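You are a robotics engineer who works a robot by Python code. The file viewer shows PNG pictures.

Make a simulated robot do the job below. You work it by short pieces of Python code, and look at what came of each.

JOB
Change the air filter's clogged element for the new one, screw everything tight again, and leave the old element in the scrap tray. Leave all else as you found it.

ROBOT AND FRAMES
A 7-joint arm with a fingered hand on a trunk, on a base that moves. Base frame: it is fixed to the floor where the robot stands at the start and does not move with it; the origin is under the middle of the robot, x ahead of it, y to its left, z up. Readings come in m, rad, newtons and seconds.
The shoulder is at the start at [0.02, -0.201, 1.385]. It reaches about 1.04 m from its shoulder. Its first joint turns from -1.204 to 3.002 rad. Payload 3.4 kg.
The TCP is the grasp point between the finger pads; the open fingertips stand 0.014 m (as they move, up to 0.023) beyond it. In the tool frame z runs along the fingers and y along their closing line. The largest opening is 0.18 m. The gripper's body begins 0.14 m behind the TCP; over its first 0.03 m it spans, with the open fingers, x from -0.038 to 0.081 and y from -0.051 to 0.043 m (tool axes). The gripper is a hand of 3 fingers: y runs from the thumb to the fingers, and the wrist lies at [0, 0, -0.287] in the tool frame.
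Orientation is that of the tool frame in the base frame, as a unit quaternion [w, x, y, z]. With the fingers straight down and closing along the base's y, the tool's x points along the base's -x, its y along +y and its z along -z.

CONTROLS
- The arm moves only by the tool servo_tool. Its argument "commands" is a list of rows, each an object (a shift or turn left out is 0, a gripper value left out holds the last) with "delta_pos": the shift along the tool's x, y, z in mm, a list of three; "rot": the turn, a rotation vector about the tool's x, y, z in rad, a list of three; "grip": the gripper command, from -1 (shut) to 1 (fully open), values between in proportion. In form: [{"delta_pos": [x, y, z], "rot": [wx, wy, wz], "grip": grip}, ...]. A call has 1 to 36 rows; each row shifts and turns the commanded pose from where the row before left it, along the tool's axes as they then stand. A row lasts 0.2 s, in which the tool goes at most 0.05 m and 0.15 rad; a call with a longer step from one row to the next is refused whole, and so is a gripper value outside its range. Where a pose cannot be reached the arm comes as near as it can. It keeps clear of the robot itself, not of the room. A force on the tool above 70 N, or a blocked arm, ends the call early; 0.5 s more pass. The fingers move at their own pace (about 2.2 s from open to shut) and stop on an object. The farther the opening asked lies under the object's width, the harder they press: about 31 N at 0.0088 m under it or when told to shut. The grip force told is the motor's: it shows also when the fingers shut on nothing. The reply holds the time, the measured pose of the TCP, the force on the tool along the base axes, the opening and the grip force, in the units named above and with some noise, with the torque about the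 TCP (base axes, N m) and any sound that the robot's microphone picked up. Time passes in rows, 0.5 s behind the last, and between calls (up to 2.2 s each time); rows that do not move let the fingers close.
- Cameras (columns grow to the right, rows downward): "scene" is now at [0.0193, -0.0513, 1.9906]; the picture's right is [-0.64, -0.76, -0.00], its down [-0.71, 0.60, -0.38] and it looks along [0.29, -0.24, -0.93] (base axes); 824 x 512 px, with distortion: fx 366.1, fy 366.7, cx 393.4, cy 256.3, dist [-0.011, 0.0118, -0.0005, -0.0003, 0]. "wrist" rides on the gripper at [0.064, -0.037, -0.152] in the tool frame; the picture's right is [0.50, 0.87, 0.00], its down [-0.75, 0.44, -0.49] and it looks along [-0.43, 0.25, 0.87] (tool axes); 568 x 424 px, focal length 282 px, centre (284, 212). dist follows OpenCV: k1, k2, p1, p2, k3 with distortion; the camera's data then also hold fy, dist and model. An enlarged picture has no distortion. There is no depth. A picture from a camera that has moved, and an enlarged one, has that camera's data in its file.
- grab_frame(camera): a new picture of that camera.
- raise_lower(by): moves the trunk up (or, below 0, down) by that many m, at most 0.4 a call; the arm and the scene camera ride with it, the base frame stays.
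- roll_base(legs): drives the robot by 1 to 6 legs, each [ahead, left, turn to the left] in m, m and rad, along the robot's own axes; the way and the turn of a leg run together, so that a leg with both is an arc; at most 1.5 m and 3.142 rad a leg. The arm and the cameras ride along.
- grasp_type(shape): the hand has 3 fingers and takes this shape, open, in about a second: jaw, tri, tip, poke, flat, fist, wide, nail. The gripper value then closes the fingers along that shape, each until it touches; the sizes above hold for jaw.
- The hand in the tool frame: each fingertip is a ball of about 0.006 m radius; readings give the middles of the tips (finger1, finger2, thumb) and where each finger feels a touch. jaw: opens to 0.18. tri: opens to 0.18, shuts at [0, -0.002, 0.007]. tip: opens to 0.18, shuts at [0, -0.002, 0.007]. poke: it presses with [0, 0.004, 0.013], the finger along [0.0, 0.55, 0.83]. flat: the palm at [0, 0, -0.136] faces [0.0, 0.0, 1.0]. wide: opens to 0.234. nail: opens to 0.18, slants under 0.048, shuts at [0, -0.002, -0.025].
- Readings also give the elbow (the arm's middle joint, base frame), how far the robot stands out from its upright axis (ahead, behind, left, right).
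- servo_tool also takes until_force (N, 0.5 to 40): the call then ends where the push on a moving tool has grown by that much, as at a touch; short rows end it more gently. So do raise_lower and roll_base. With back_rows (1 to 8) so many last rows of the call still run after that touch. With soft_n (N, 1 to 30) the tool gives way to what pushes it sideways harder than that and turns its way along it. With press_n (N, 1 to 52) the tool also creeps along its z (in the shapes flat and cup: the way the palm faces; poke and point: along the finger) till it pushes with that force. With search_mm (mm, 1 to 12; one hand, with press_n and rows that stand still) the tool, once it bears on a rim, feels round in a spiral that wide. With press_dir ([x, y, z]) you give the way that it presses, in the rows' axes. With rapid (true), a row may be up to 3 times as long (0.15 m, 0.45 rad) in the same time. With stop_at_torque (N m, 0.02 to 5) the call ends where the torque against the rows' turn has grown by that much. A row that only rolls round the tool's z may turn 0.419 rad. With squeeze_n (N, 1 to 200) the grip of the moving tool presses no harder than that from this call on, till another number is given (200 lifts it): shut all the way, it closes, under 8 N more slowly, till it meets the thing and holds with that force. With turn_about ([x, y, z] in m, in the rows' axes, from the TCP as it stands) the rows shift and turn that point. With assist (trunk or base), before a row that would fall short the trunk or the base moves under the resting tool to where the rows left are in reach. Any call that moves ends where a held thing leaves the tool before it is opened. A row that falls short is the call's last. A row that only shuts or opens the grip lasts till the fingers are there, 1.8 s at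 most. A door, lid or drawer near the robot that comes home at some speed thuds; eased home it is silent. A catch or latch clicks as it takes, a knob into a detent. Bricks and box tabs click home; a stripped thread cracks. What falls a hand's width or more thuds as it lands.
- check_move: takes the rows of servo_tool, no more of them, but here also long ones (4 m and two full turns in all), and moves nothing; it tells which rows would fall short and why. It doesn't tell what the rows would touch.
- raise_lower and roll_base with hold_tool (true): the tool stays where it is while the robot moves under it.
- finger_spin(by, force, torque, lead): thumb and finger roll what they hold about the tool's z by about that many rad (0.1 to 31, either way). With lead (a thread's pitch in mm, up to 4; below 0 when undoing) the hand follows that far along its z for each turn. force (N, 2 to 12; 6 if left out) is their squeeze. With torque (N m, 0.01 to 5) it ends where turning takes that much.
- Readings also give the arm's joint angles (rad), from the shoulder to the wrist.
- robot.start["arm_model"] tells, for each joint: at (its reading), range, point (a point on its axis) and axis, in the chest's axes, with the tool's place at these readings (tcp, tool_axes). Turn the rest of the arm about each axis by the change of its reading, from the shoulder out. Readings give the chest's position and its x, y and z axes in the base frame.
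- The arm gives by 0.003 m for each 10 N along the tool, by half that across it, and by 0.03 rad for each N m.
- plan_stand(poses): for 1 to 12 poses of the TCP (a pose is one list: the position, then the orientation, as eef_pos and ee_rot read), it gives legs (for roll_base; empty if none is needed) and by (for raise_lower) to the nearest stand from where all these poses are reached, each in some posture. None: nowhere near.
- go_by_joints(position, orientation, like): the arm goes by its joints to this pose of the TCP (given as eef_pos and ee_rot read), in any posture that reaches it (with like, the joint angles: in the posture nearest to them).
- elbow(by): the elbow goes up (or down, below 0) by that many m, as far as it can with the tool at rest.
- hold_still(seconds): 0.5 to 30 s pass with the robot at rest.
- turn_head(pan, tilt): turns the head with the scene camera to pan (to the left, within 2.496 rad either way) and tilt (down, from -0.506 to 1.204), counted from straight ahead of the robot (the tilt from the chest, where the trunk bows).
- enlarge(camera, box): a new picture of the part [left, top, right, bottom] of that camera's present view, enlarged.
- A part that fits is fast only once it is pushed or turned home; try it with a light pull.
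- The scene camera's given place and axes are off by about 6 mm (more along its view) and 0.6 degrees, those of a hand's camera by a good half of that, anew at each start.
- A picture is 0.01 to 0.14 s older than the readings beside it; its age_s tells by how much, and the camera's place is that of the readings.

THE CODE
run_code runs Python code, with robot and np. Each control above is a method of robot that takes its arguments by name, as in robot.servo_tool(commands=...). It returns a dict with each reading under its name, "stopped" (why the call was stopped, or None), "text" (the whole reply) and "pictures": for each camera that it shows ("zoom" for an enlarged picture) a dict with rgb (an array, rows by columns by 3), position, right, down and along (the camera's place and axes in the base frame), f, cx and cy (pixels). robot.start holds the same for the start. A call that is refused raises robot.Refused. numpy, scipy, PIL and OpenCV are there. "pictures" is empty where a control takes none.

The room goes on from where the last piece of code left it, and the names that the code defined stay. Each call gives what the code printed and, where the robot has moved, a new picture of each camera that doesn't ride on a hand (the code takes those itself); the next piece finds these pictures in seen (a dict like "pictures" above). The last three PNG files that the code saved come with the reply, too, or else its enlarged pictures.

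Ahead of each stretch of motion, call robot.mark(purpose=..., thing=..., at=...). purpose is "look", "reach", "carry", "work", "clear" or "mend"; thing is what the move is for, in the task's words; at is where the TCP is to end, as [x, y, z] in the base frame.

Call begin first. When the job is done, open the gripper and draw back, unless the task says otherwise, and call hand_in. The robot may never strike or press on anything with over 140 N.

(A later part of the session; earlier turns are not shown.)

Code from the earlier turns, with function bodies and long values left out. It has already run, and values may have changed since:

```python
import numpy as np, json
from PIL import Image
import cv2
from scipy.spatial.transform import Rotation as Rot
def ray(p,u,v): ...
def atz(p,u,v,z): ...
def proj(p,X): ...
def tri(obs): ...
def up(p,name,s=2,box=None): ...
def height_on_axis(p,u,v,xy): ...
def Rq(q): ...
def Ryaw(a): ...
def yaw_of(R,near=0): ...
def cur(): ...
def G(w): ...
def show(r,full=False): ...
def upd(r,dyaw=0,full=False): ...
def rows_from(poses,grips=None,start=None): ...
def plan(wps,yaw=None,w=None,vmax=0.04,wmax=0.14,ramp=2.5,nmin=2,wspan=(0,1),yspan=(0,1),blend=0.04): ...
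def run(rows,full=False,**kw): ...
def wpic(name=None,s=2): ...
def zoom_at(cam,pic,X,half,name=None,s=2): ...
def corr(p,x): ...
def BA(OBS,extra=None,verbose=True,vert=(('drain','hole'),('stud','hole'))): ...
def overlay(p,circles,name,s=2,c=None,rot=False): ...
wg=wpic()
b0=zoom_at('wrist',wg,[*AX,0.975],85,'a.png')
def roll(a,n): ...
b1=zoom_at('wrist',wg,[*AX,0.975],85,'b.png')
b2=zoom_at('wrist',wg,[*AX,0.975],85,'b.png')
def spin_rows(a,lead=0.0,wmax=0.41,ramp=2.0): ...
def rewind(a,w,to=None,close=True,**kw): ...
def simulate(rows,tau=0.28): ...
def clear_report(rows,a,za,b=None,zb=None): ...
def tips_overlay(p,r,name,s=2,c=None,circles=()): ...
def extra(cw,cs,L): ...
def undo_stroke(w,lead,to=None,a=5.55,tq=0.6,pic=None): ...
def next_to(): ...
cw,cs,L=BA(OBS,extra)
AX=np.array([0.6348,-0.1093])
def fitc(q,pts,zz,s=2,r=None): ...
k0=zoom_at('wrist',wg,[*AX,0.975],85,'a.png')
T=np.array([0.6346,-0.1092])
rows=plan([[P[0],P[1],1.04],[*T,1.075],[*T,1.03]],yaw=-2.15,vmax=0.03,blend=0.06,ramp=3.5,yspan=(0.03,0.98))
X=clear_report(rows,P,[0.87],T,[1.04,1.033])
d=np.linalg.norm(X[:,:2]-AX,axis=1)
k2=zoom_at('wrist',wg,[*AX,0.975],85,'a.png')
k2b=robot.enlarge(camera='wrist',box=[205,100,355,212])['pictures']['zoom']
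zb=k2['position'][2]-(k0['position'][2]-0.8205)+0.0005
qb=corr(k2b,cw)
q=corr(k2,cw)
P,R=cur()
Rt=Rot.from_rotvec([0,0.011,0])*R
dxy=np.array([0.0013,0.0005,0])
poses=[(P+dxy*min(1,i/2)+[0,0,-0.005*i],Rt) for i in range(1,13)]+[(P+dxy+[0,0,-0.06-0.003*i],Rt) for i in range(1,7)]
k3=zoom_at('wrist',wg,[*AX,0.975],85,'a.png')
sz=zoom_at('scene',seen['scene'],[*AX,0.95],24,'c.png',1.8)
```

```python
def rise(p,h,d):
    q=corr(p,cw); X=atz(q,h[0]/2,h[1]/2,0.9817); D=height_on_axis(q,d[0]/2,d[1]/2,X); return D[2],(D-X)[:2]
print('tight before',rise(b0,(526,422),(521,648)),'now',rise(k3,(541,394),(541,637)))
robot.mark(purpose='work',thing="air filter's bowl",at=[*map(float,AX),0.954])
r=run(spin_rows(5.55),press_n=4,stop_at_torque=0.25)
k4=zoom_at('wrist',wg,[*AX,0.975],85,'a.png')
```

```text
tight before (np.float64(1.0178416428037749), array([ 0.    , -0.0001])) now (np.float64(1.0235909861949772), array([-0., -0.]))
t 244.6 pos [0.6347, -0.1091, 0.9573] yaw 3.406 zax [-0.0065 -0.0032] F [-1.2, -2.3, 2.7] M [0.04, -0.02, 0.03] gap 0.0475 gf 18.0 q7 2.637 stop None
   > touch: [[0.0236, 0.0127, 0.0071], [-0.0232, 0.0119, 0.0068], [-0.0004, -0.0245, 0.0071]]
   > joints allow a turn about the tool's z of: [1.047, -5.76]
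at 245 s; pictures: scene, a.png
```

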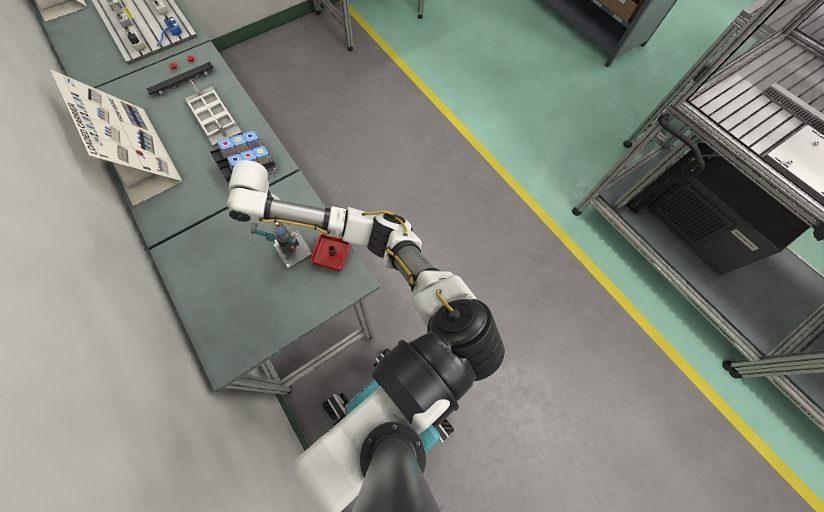

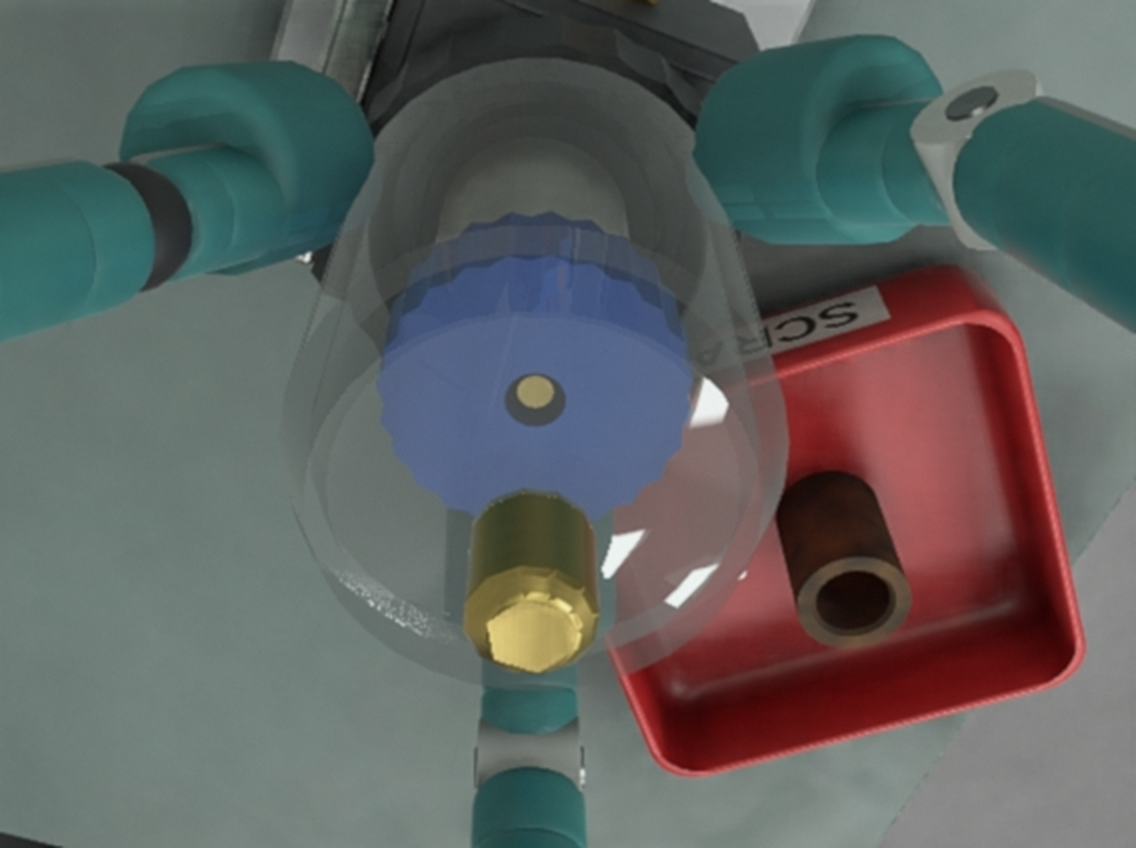

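```python
print(rise(k4,(535,400),(532,635)))
P,R=cur()
rewind(-5.55,0.066,to=P+[0,-0.0004,0.0015],squeeze_n=200)
r=run(spin_rows(5.55,2.0),stop_at_torque=0.2)
k5=zoom_at('wrist',wg,[*AX,0.975],85,'a.png')
if r['stopped'] is None:
    rewind(-5.55,0.066)
    r=run(spin_rows(5.55,2.0),stop_at_torque=0.15)
    k6=zoom_at('wrist',wg,[*AX,0.975],85,'b.png')
```

```text
(np.float64(1.0217514766660352), array([-0.,  0.]))
t 251.0 pos [0.6353, -0.108, 0.9549] yaw -2.147 zax [-0.0116 -0.0005] F [3.3, -0.1, -0.1] M [-0.07, 0.04, -0.03] gap 0.0476 gf 30.6 q7 -2.712 stop None
   > mean force: [0.78, 0.09, 0.0]
   > touch: [[0.0232, 0.0143, 0.0069], [-0.0226, 0.0146, 0.0065], [0.0, -0.0236, 0.0057]]
   > joints allow a turn about the tool's z of: [6.109, -0.175]
t 254.8 pos [0.6343, -0.1068, 0.9547] yaw 3.400 zax [-0.0079  0.001 ] F [-1.7, 2.3, 0.1] M [-0.09, -0.03, 0.05] gap 0.0477 gf 31.5 q7 2.634 stop None
   > touch: [[0.0229, 0.0144, 0.0072], [-0.0228, 0.0128, 0.0058], [0.0008, -0.0241, 0.0064]]
   > joints allow a turn about the tool's z of: [1.047, -5.76]
t 261.0 pos [0.636, -0.1071, 0.9554] yaw -2.147 zax [-0.0108 -0.0032] F [3.1, 0.6, -0.1] M [-0.05, 0.08, 0.01] gap 0.0467 gf 31.4 q7 -2.707 stop None
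   > mean force: [0.59, 0.34, -0.05]
   > touch: [[0.0229, 0.0136, 0.0066], [-0.0226, 0.0137, 0.0073], [-0.0001, -0.0237, 0.0061]]
   > joints allow a turn about the tool's z of: [6.283, -0.175]
t 264.8 pos [0.6342, -0.1068, 0.954] yaw 3.400 zax [-0.0141 -0.0002] F [-2.8, 1.9, -0.3] M [-0.04, -0.01, 0.03] gap 0.0468 gf 30.9 q7 2.639 stop None
   > touch: [[0.0226, 0.0148, 0.0063], [-0.0213, 0.0136, 0.0061], [0.0, -0.0241, 0.006]]
   > joints allow a turn about the tool's z of: [1.047, -5.76]
at 265 s; pictures: scene, a.png, b.png
```

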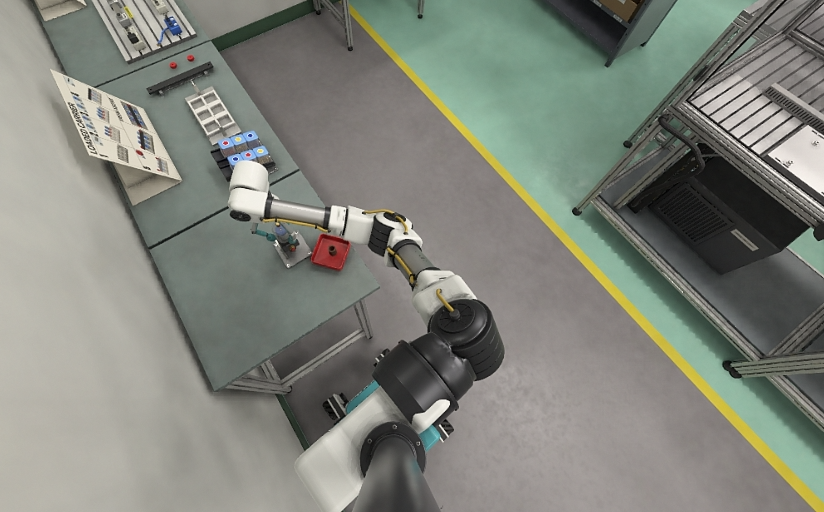

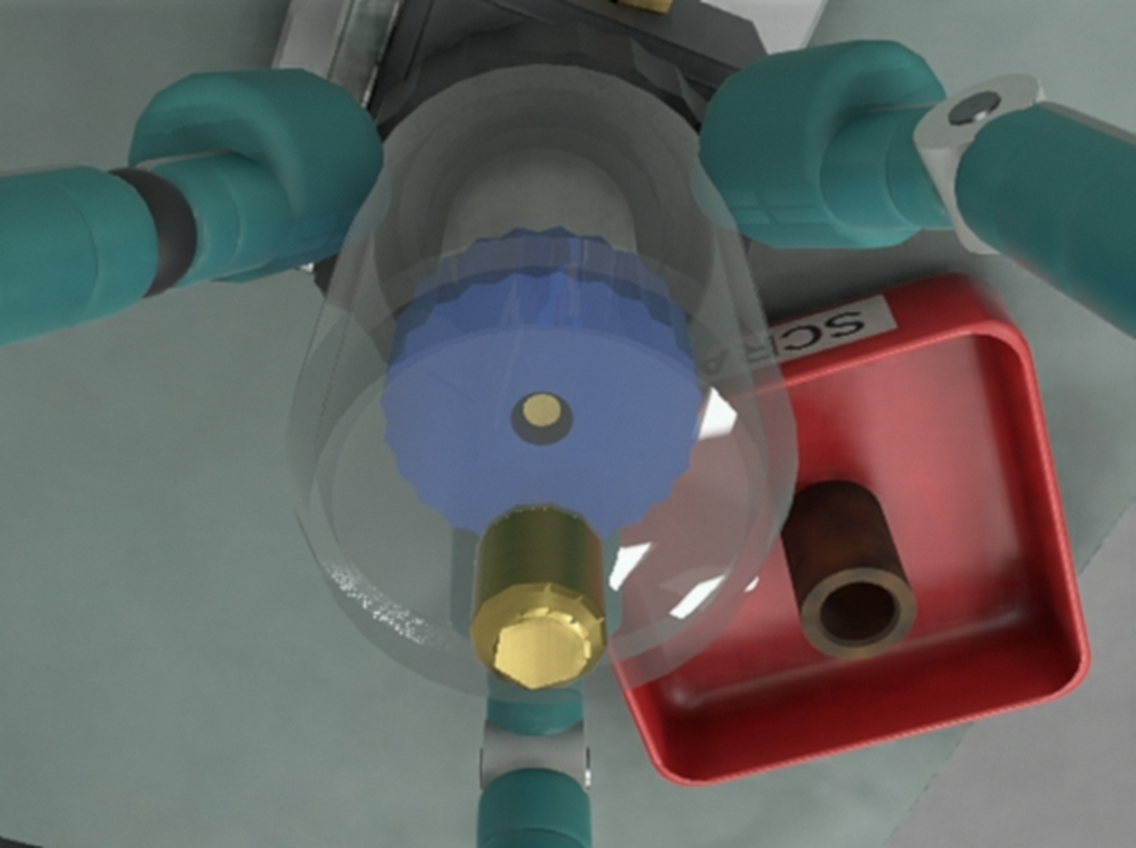

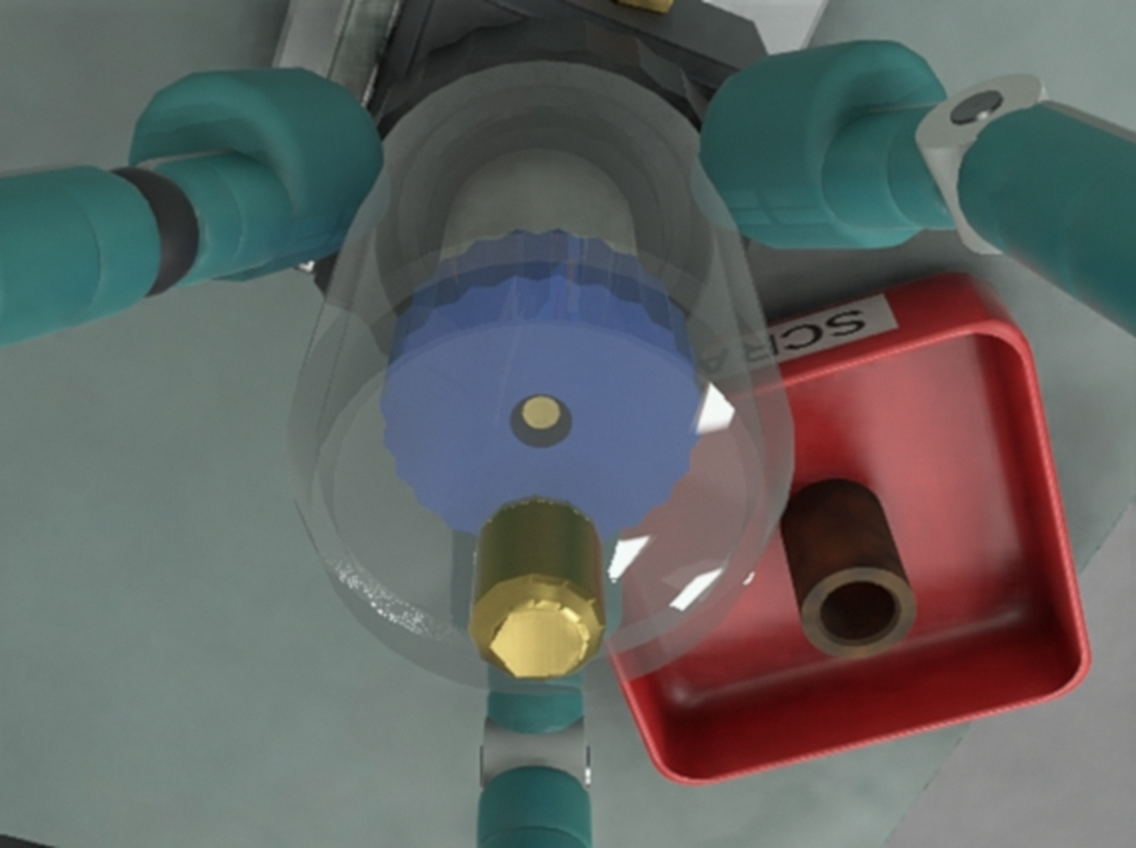

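```python
print(rise(k6,(541,420),(538,642)))
rewind(-4.2,0.066)
k7=zoom_at('wrist',wg,[*AX,0.975],85)
st=[0.08]+[0.15]*27
rows=[{'rot':[0,0,x],'delta_pos':[0,0,2*x/2/np.pi]} for x in st]
r=run(rows,stop_at_torque=0.25)
k8=zoom_at('wrist',wg,[*AX,0.975],85,'b.png')
```

```text
(np.float64(1.0185693864749856), array([ 0., -0.]))
t 270.4 pos [0.6357, -0.1084, 0.9539] yaw -0.795 zax [-0.01  -0.002] F [3.8, -1.6, 0.1] M [0.07, 0.07, -0.02] gap 0.0474 gf 30.9 q7 -1.377 stop None
   > mean force: [0.26, -0.44, 0.21]
   > touch: [[0.0238, 0.015, 0.0071], [-0.0213, 0.013, 0.0065], [0.0007, -0.0254, 0.0066]]
   > joints allow a turn about the tool's z of: [5.236, -1.571]
t 274.4 pos [0.6336, -0.1102, 0.9531] yaw 1.436 zax [-0.0058  0.0024] F [-0.8, -1.4, 0.3] M [0.04, -0.11, 0.0] gap 0.0473 gf 30.7 q7 0.801 stop stopped in row 17: the torque grew by the amount asked; the commanded pose is now the measured one
   > touch: [[0.0228, 0.0137, 0.0058], [-0.0221, 0.0132, 0.0067], [0.0007, -0.0249, 0.0062]]
   > joints allow a turn about the tool's z of: [3.142, -3.84]
   > stopped in row 17: the torque grew by the amount asked; the commanded pose is now the measured one
at 274 s; pictures: scene, b.png
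```

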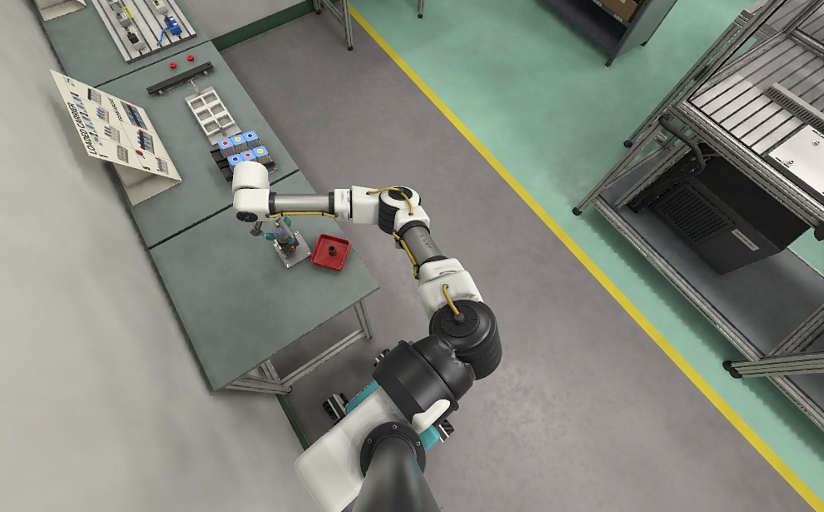

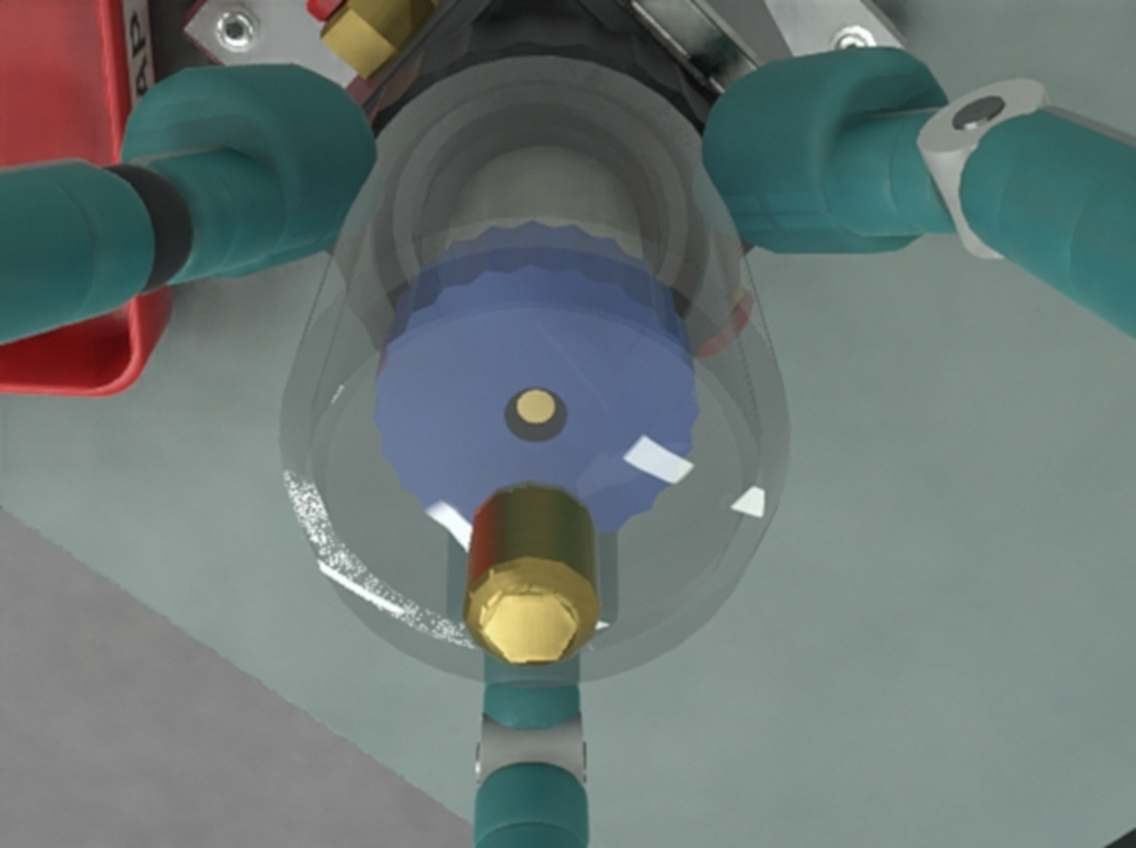

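```python
print(rise(k8,(536,414),(530,627)))
r=run(roll(0.24,6),stop_at_torque=0.5)
k9=zoom_at('wrist',wg,[*AX,0.975],85,'b.png')
```

```text
(np.float64(1.017748028255287), array([-0.0001, -0.0001]))
t 276.2 pos [0.6328, -0.1129, 0.953] yaw 1.584 zax [-0.0028  0.0085] F [0.9, -1.3, 0.6] M [0.02, -0.06, 0.57] gap 0.0479 gf 30.6 q7 0.937 stop stopped in row 5: the torque grew by the amount asked; the commanded pose is now the measured one
   > touch: [[0.0256, 0.0116, 0.0063], [-0.0193, 0.0147, 0.0059], [-0.0002, -0.0254, 0.0055]]
   > joints allow a turn about the tool's z of: [2.443, -4.014]
   > stopped in row 5: the torque grew by the amount asked; the commanded pose is now the measured one
at 276 s; pictures: scene, b.png
```

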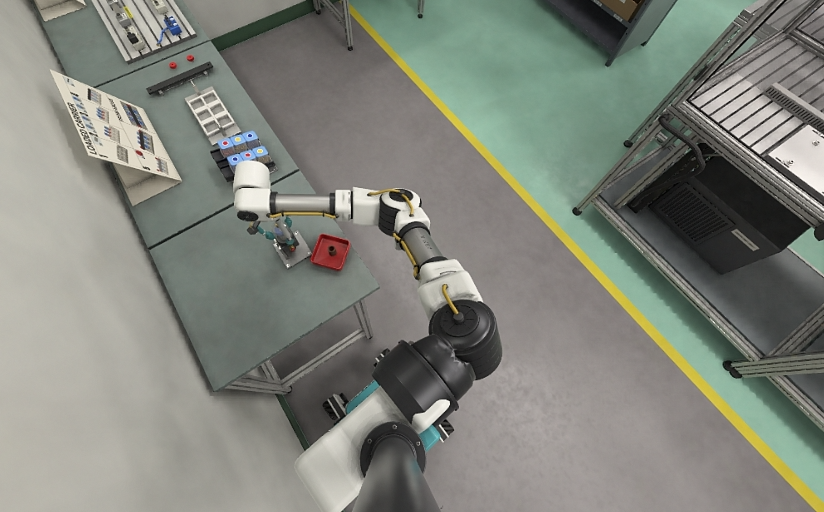

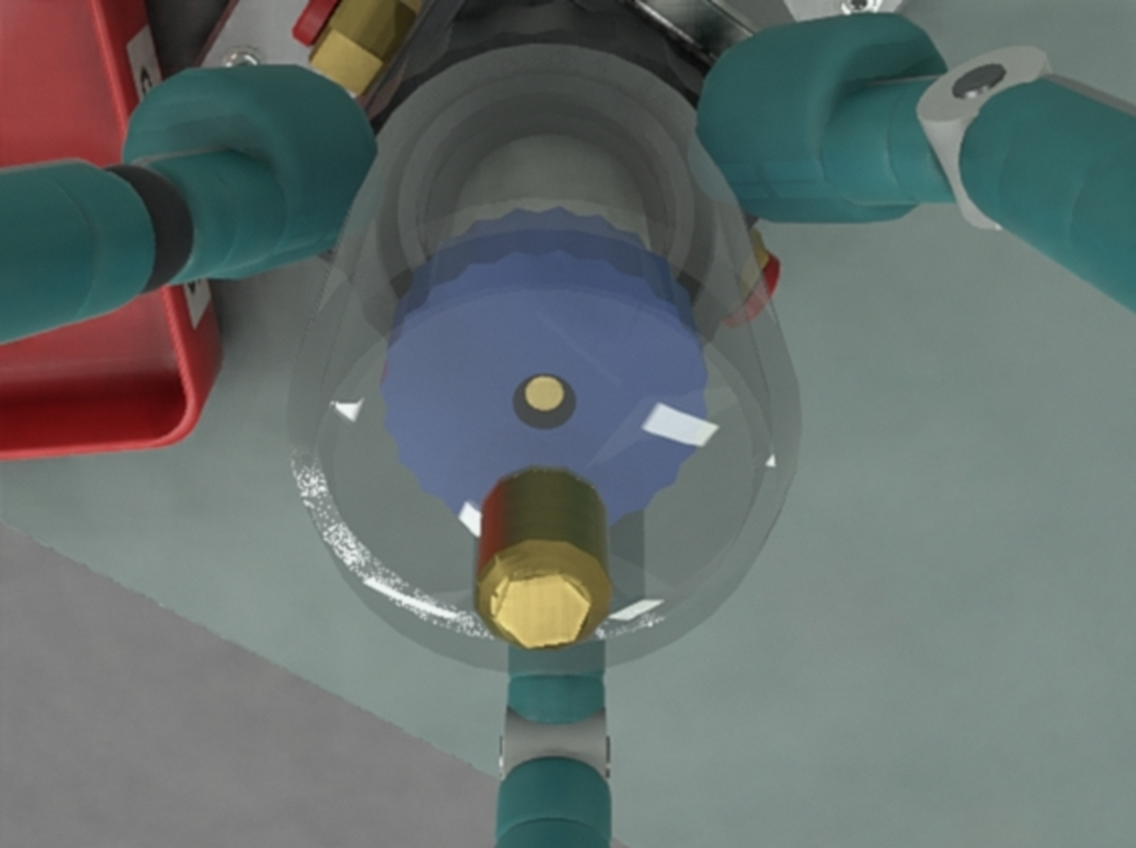

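```python
def unwrap(p,hole,zlo,zhi,rad,n=720,m=60):
    q=corr(p,cw); X=atz(q,hole[0]/2,hole[1]/2,0.9817)
    cam=q['position'][:2]-X[:2]; 
    A=np.linspace(-np.pi,np.pi,n,endpoint=False); Z=np.linspace(zhi,zlo,m); Rr=np.linspace(rad[0],rad[1],m)
    uv=np.array([[proj(q,[X[0]+r_*np.cos(a),X[1]+r_*np.sin(a),z_]) for a in A] for z_,r_ in zip(Z,Rr)]).astype(np.float32)
    return cv2.remap(p['rgb'],uv[...,0]-0.5,uv[...,1]-0.5,cv2.INTER_CUBIC)
sets=[('b0',b0,(526,422),1.0178),('b1',b1,(524,434),1.0178),('b2',b2,(524,429),1.0179),('k8',k8,(536,414),1.0177),('k9',k9,(544,401),1.0177)]
def topview(p,hole,zz,half=0.007,n=300):
    q=corr(p,cw); X=atz(q,hole[0]/2,hole[1]/2,0.9817); g=np.linspace(-half,half,n)
    src=np.array([proj(q,[X[0]+a,X[1]+b,zz]) for a,b in [(-half,half),(half,half),(half,-half),(-half,-half)]],np.float32)-0.5
    Hm=cv2.getPerspectiveTransform(src,np.array([[0,0],[n,0],[n,n],[0,n]],np.float32)); return cv2.warpPerspective(p['rgb'],Hm,(n,n),flags=cv2.INTER_CUBIC)
Image.fromarray(np.hstack([topview(p,h_,zz) for _,p,h_,zz in sets])).save('a.png')
U=[]
for _,p,h_,zz in sets:
    u=unwrap(p,h_,0.921,0.938,(0.027,0.027),n=1440,m=70).astype(float); U.append(np.clip((u-15)*3.2,0,255).astype(np.uint8)); U.append(np.full((4,1440,3),255,np.uint8))
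Image.fromarray(np.vstack(U)).save('b.png')
```

```text
at 276 s; pictures: a.png, b.png
```

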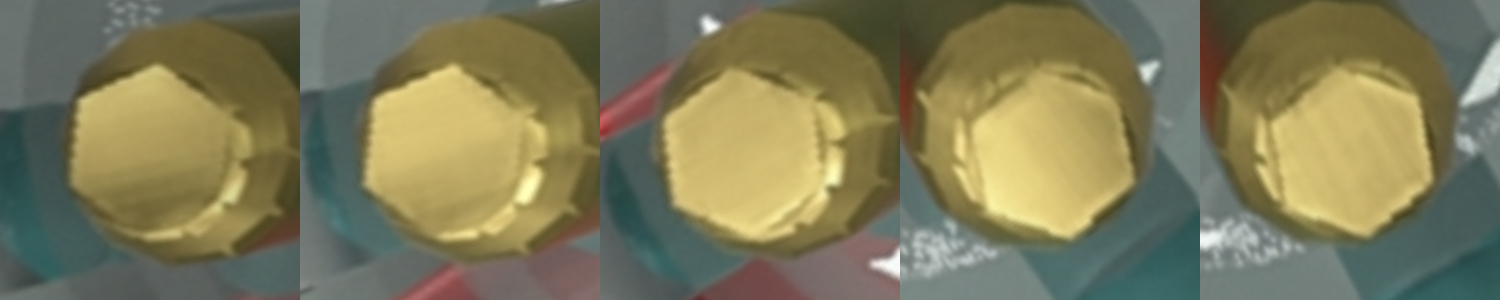

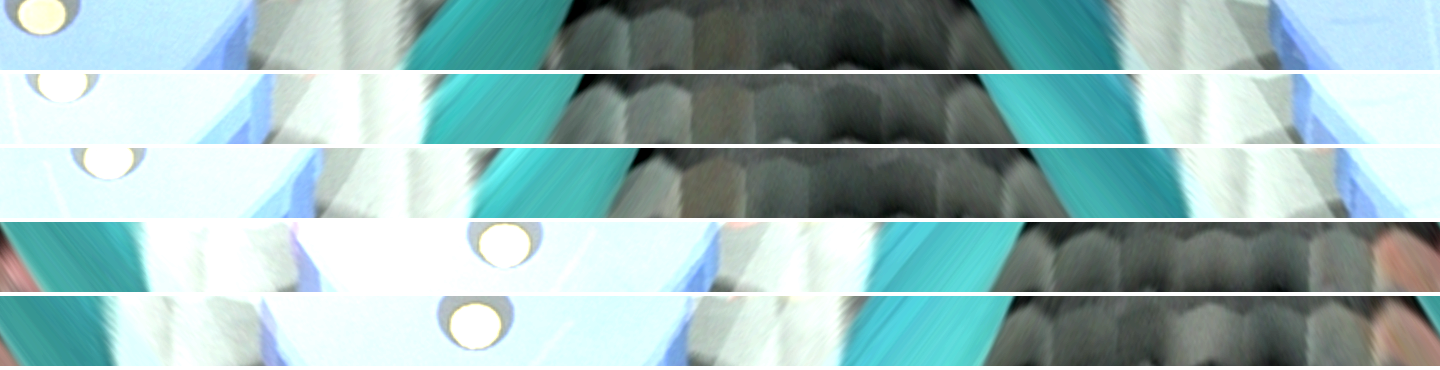

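```python
END=[0.50,-0.33,1.08]
robot.mark(purpose='clear',thing="air filter's bowl",at=END)
run([{'grip':G(0.08)}])
k10=zoom_at('wrist',wg,[*AX,0.975],85)
P,R=cur()
rows=plan([[P[0],P[1],1.10],END],yaw=0.6,w=0.18,wspan=(0.2,1),vmax=0.03,blend=0.05,ramp=4,yspan=(0.1,1))
X=clear_report(rows,P,[1.01,1.035,1.045]); print(len(rows),robot.check_move(commands=rows)['text'])
run(rows)
sc=robot.grab_frame(camera='scene')['pictures']['scene']
zf=robot.enlarge(camera='scene', box=[260,214,320,270])['pictures']['zoom']; up(zf,'a.png',1.8)
zg=robot.enlarge(camera='scene', box=[210,195,390,335])['pictures']['zoom']; up(zg,'b.png',1.8)
U=[]
for p,h_ in ((k8,(536,414)),(k9,(544,401))):
    u=unwrap(p,h_,0.921,0.938,(0.027,0.027),n=1440,m=70).astype(float); U.append(np.clip((u-15)*3.2,0,255).astype(np.uint8))
up(k10,'c.png')
```

```text
t 277.5 pos [0.6346, -0.1111, 0.9537] yaw 1.599 zax [-0.007   0.0072] F [0.8, -0.6, 0.1] M [0.03, 0.01, 0.03] gap 0.0793 gf 0.1 q7 0.951 stop None
   > mean force: [0.16, -0.82, 0.21]
   > joints allow a turn about the tool's z of: [2.443, -4.014]
leaving: at z 1.010 off by 0.0 mm
leaving: at z 1.035 off by 1.1 mm
leaving: at z 1.045 off by 2.6 mm
17 every row is in reach
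fingertips at the last pose, as now bent (base frame): [[0.479, -0.289, 1.073], [0.545, -0.334, 1.073], [0.473, -0.369, 1.073]]
t 281.5 pos [0.5003, -0.332, 1.0793] yaw 0.599 zax [ 0.0038 -0.0012] F [-0.9, 0.2, -0.7] M [-0.01, 0.01, -0.03] gap 0.1798 gf 0.0 q7 -0.072 stop None
   > joints allow a turn about the tool's z of: [2.967, -2.793]
at 281 s; pictures: scene, a.png, b.png, c.png
```

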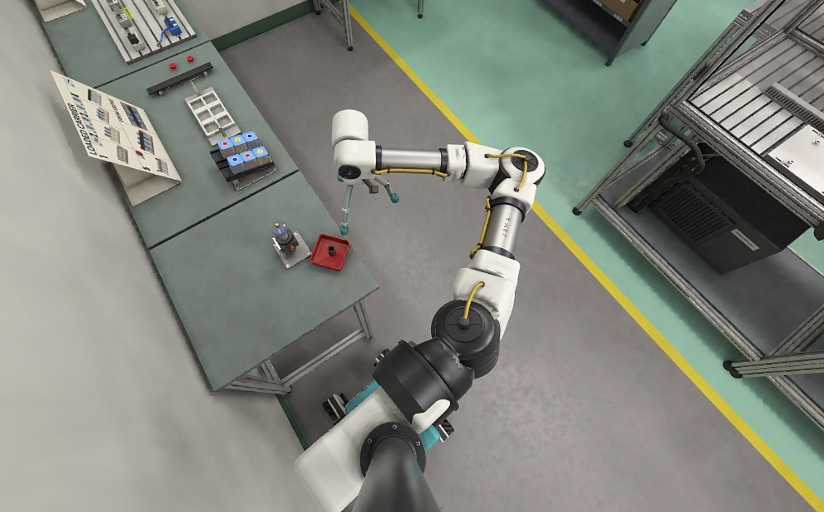

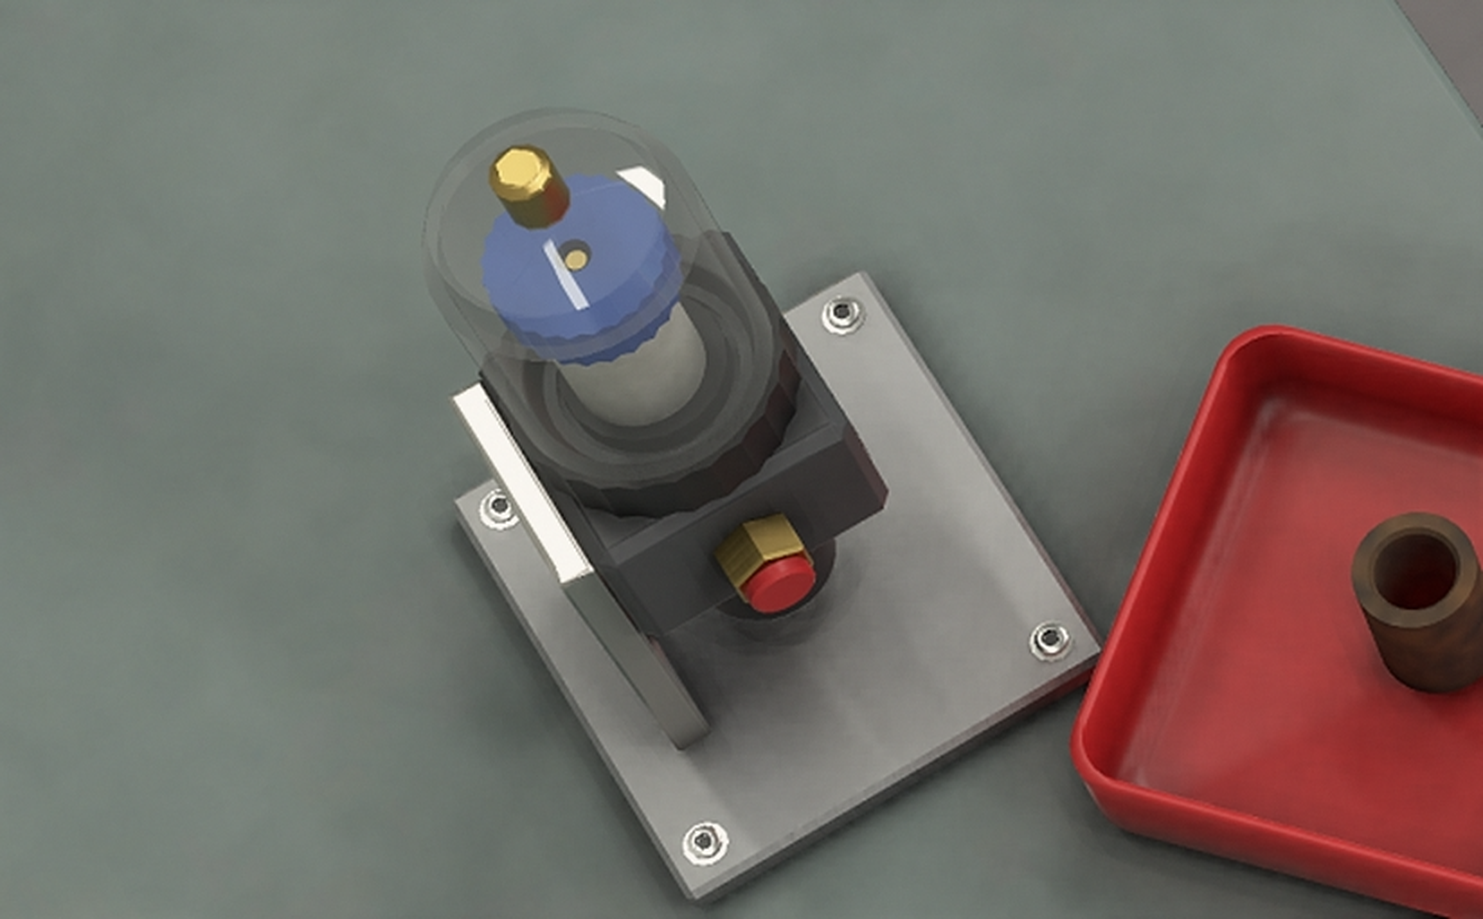

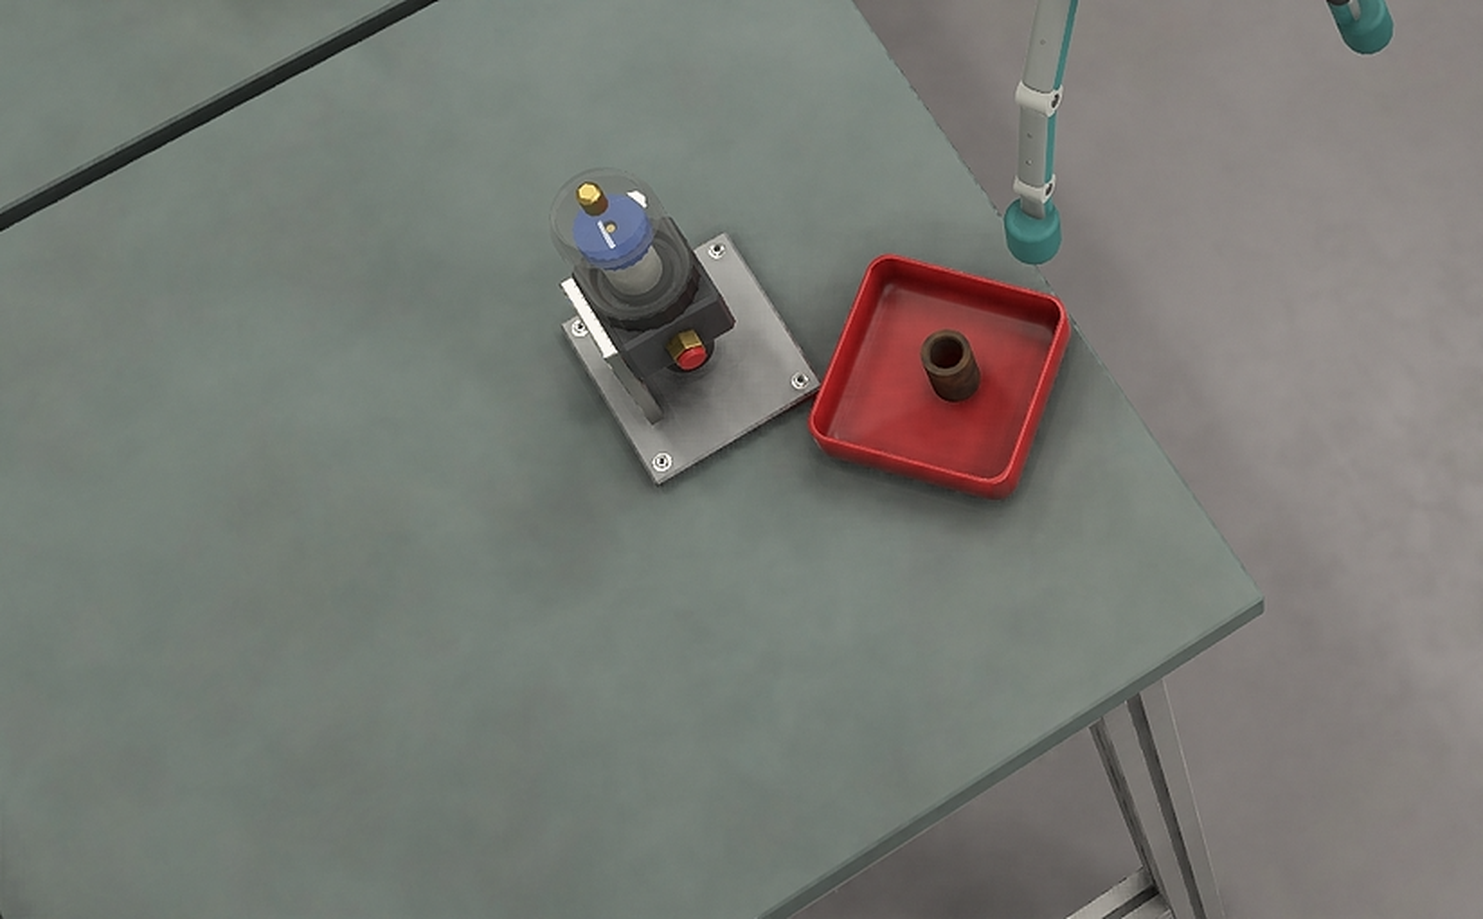

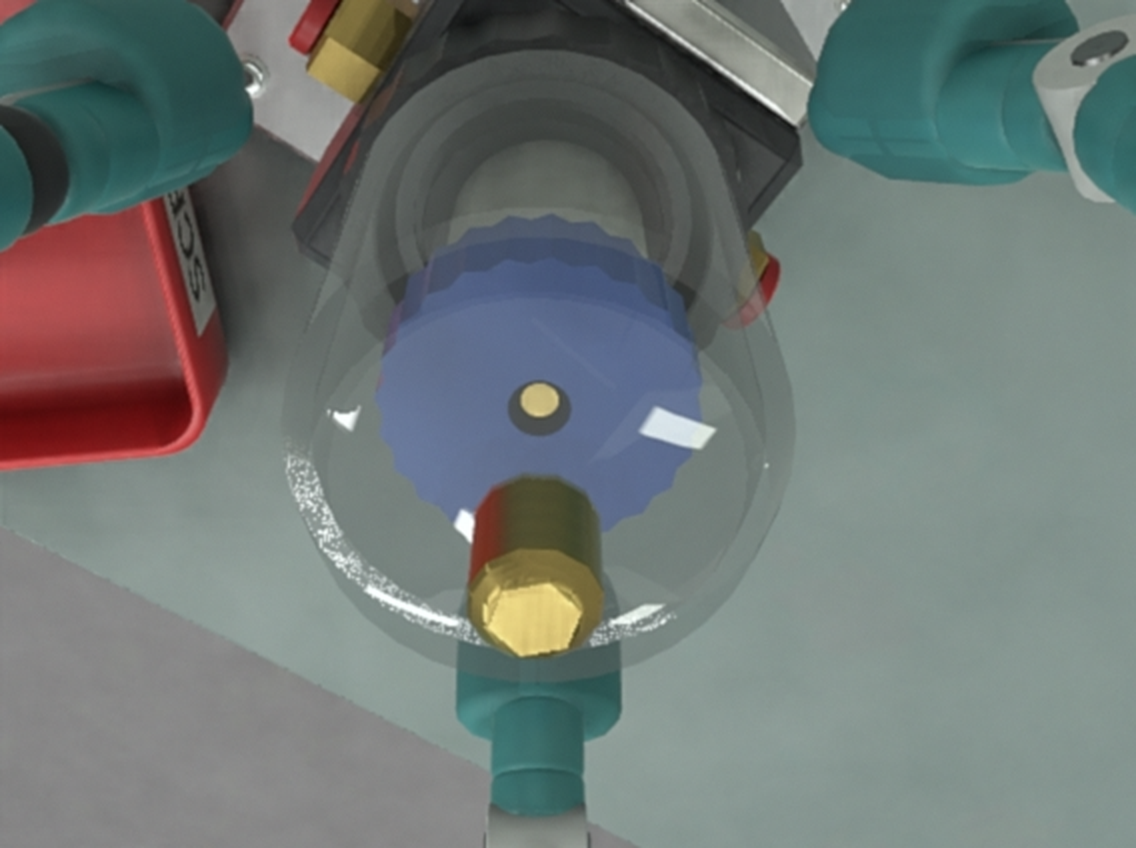

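Request:
hand_in()

```text
Handed in.
```

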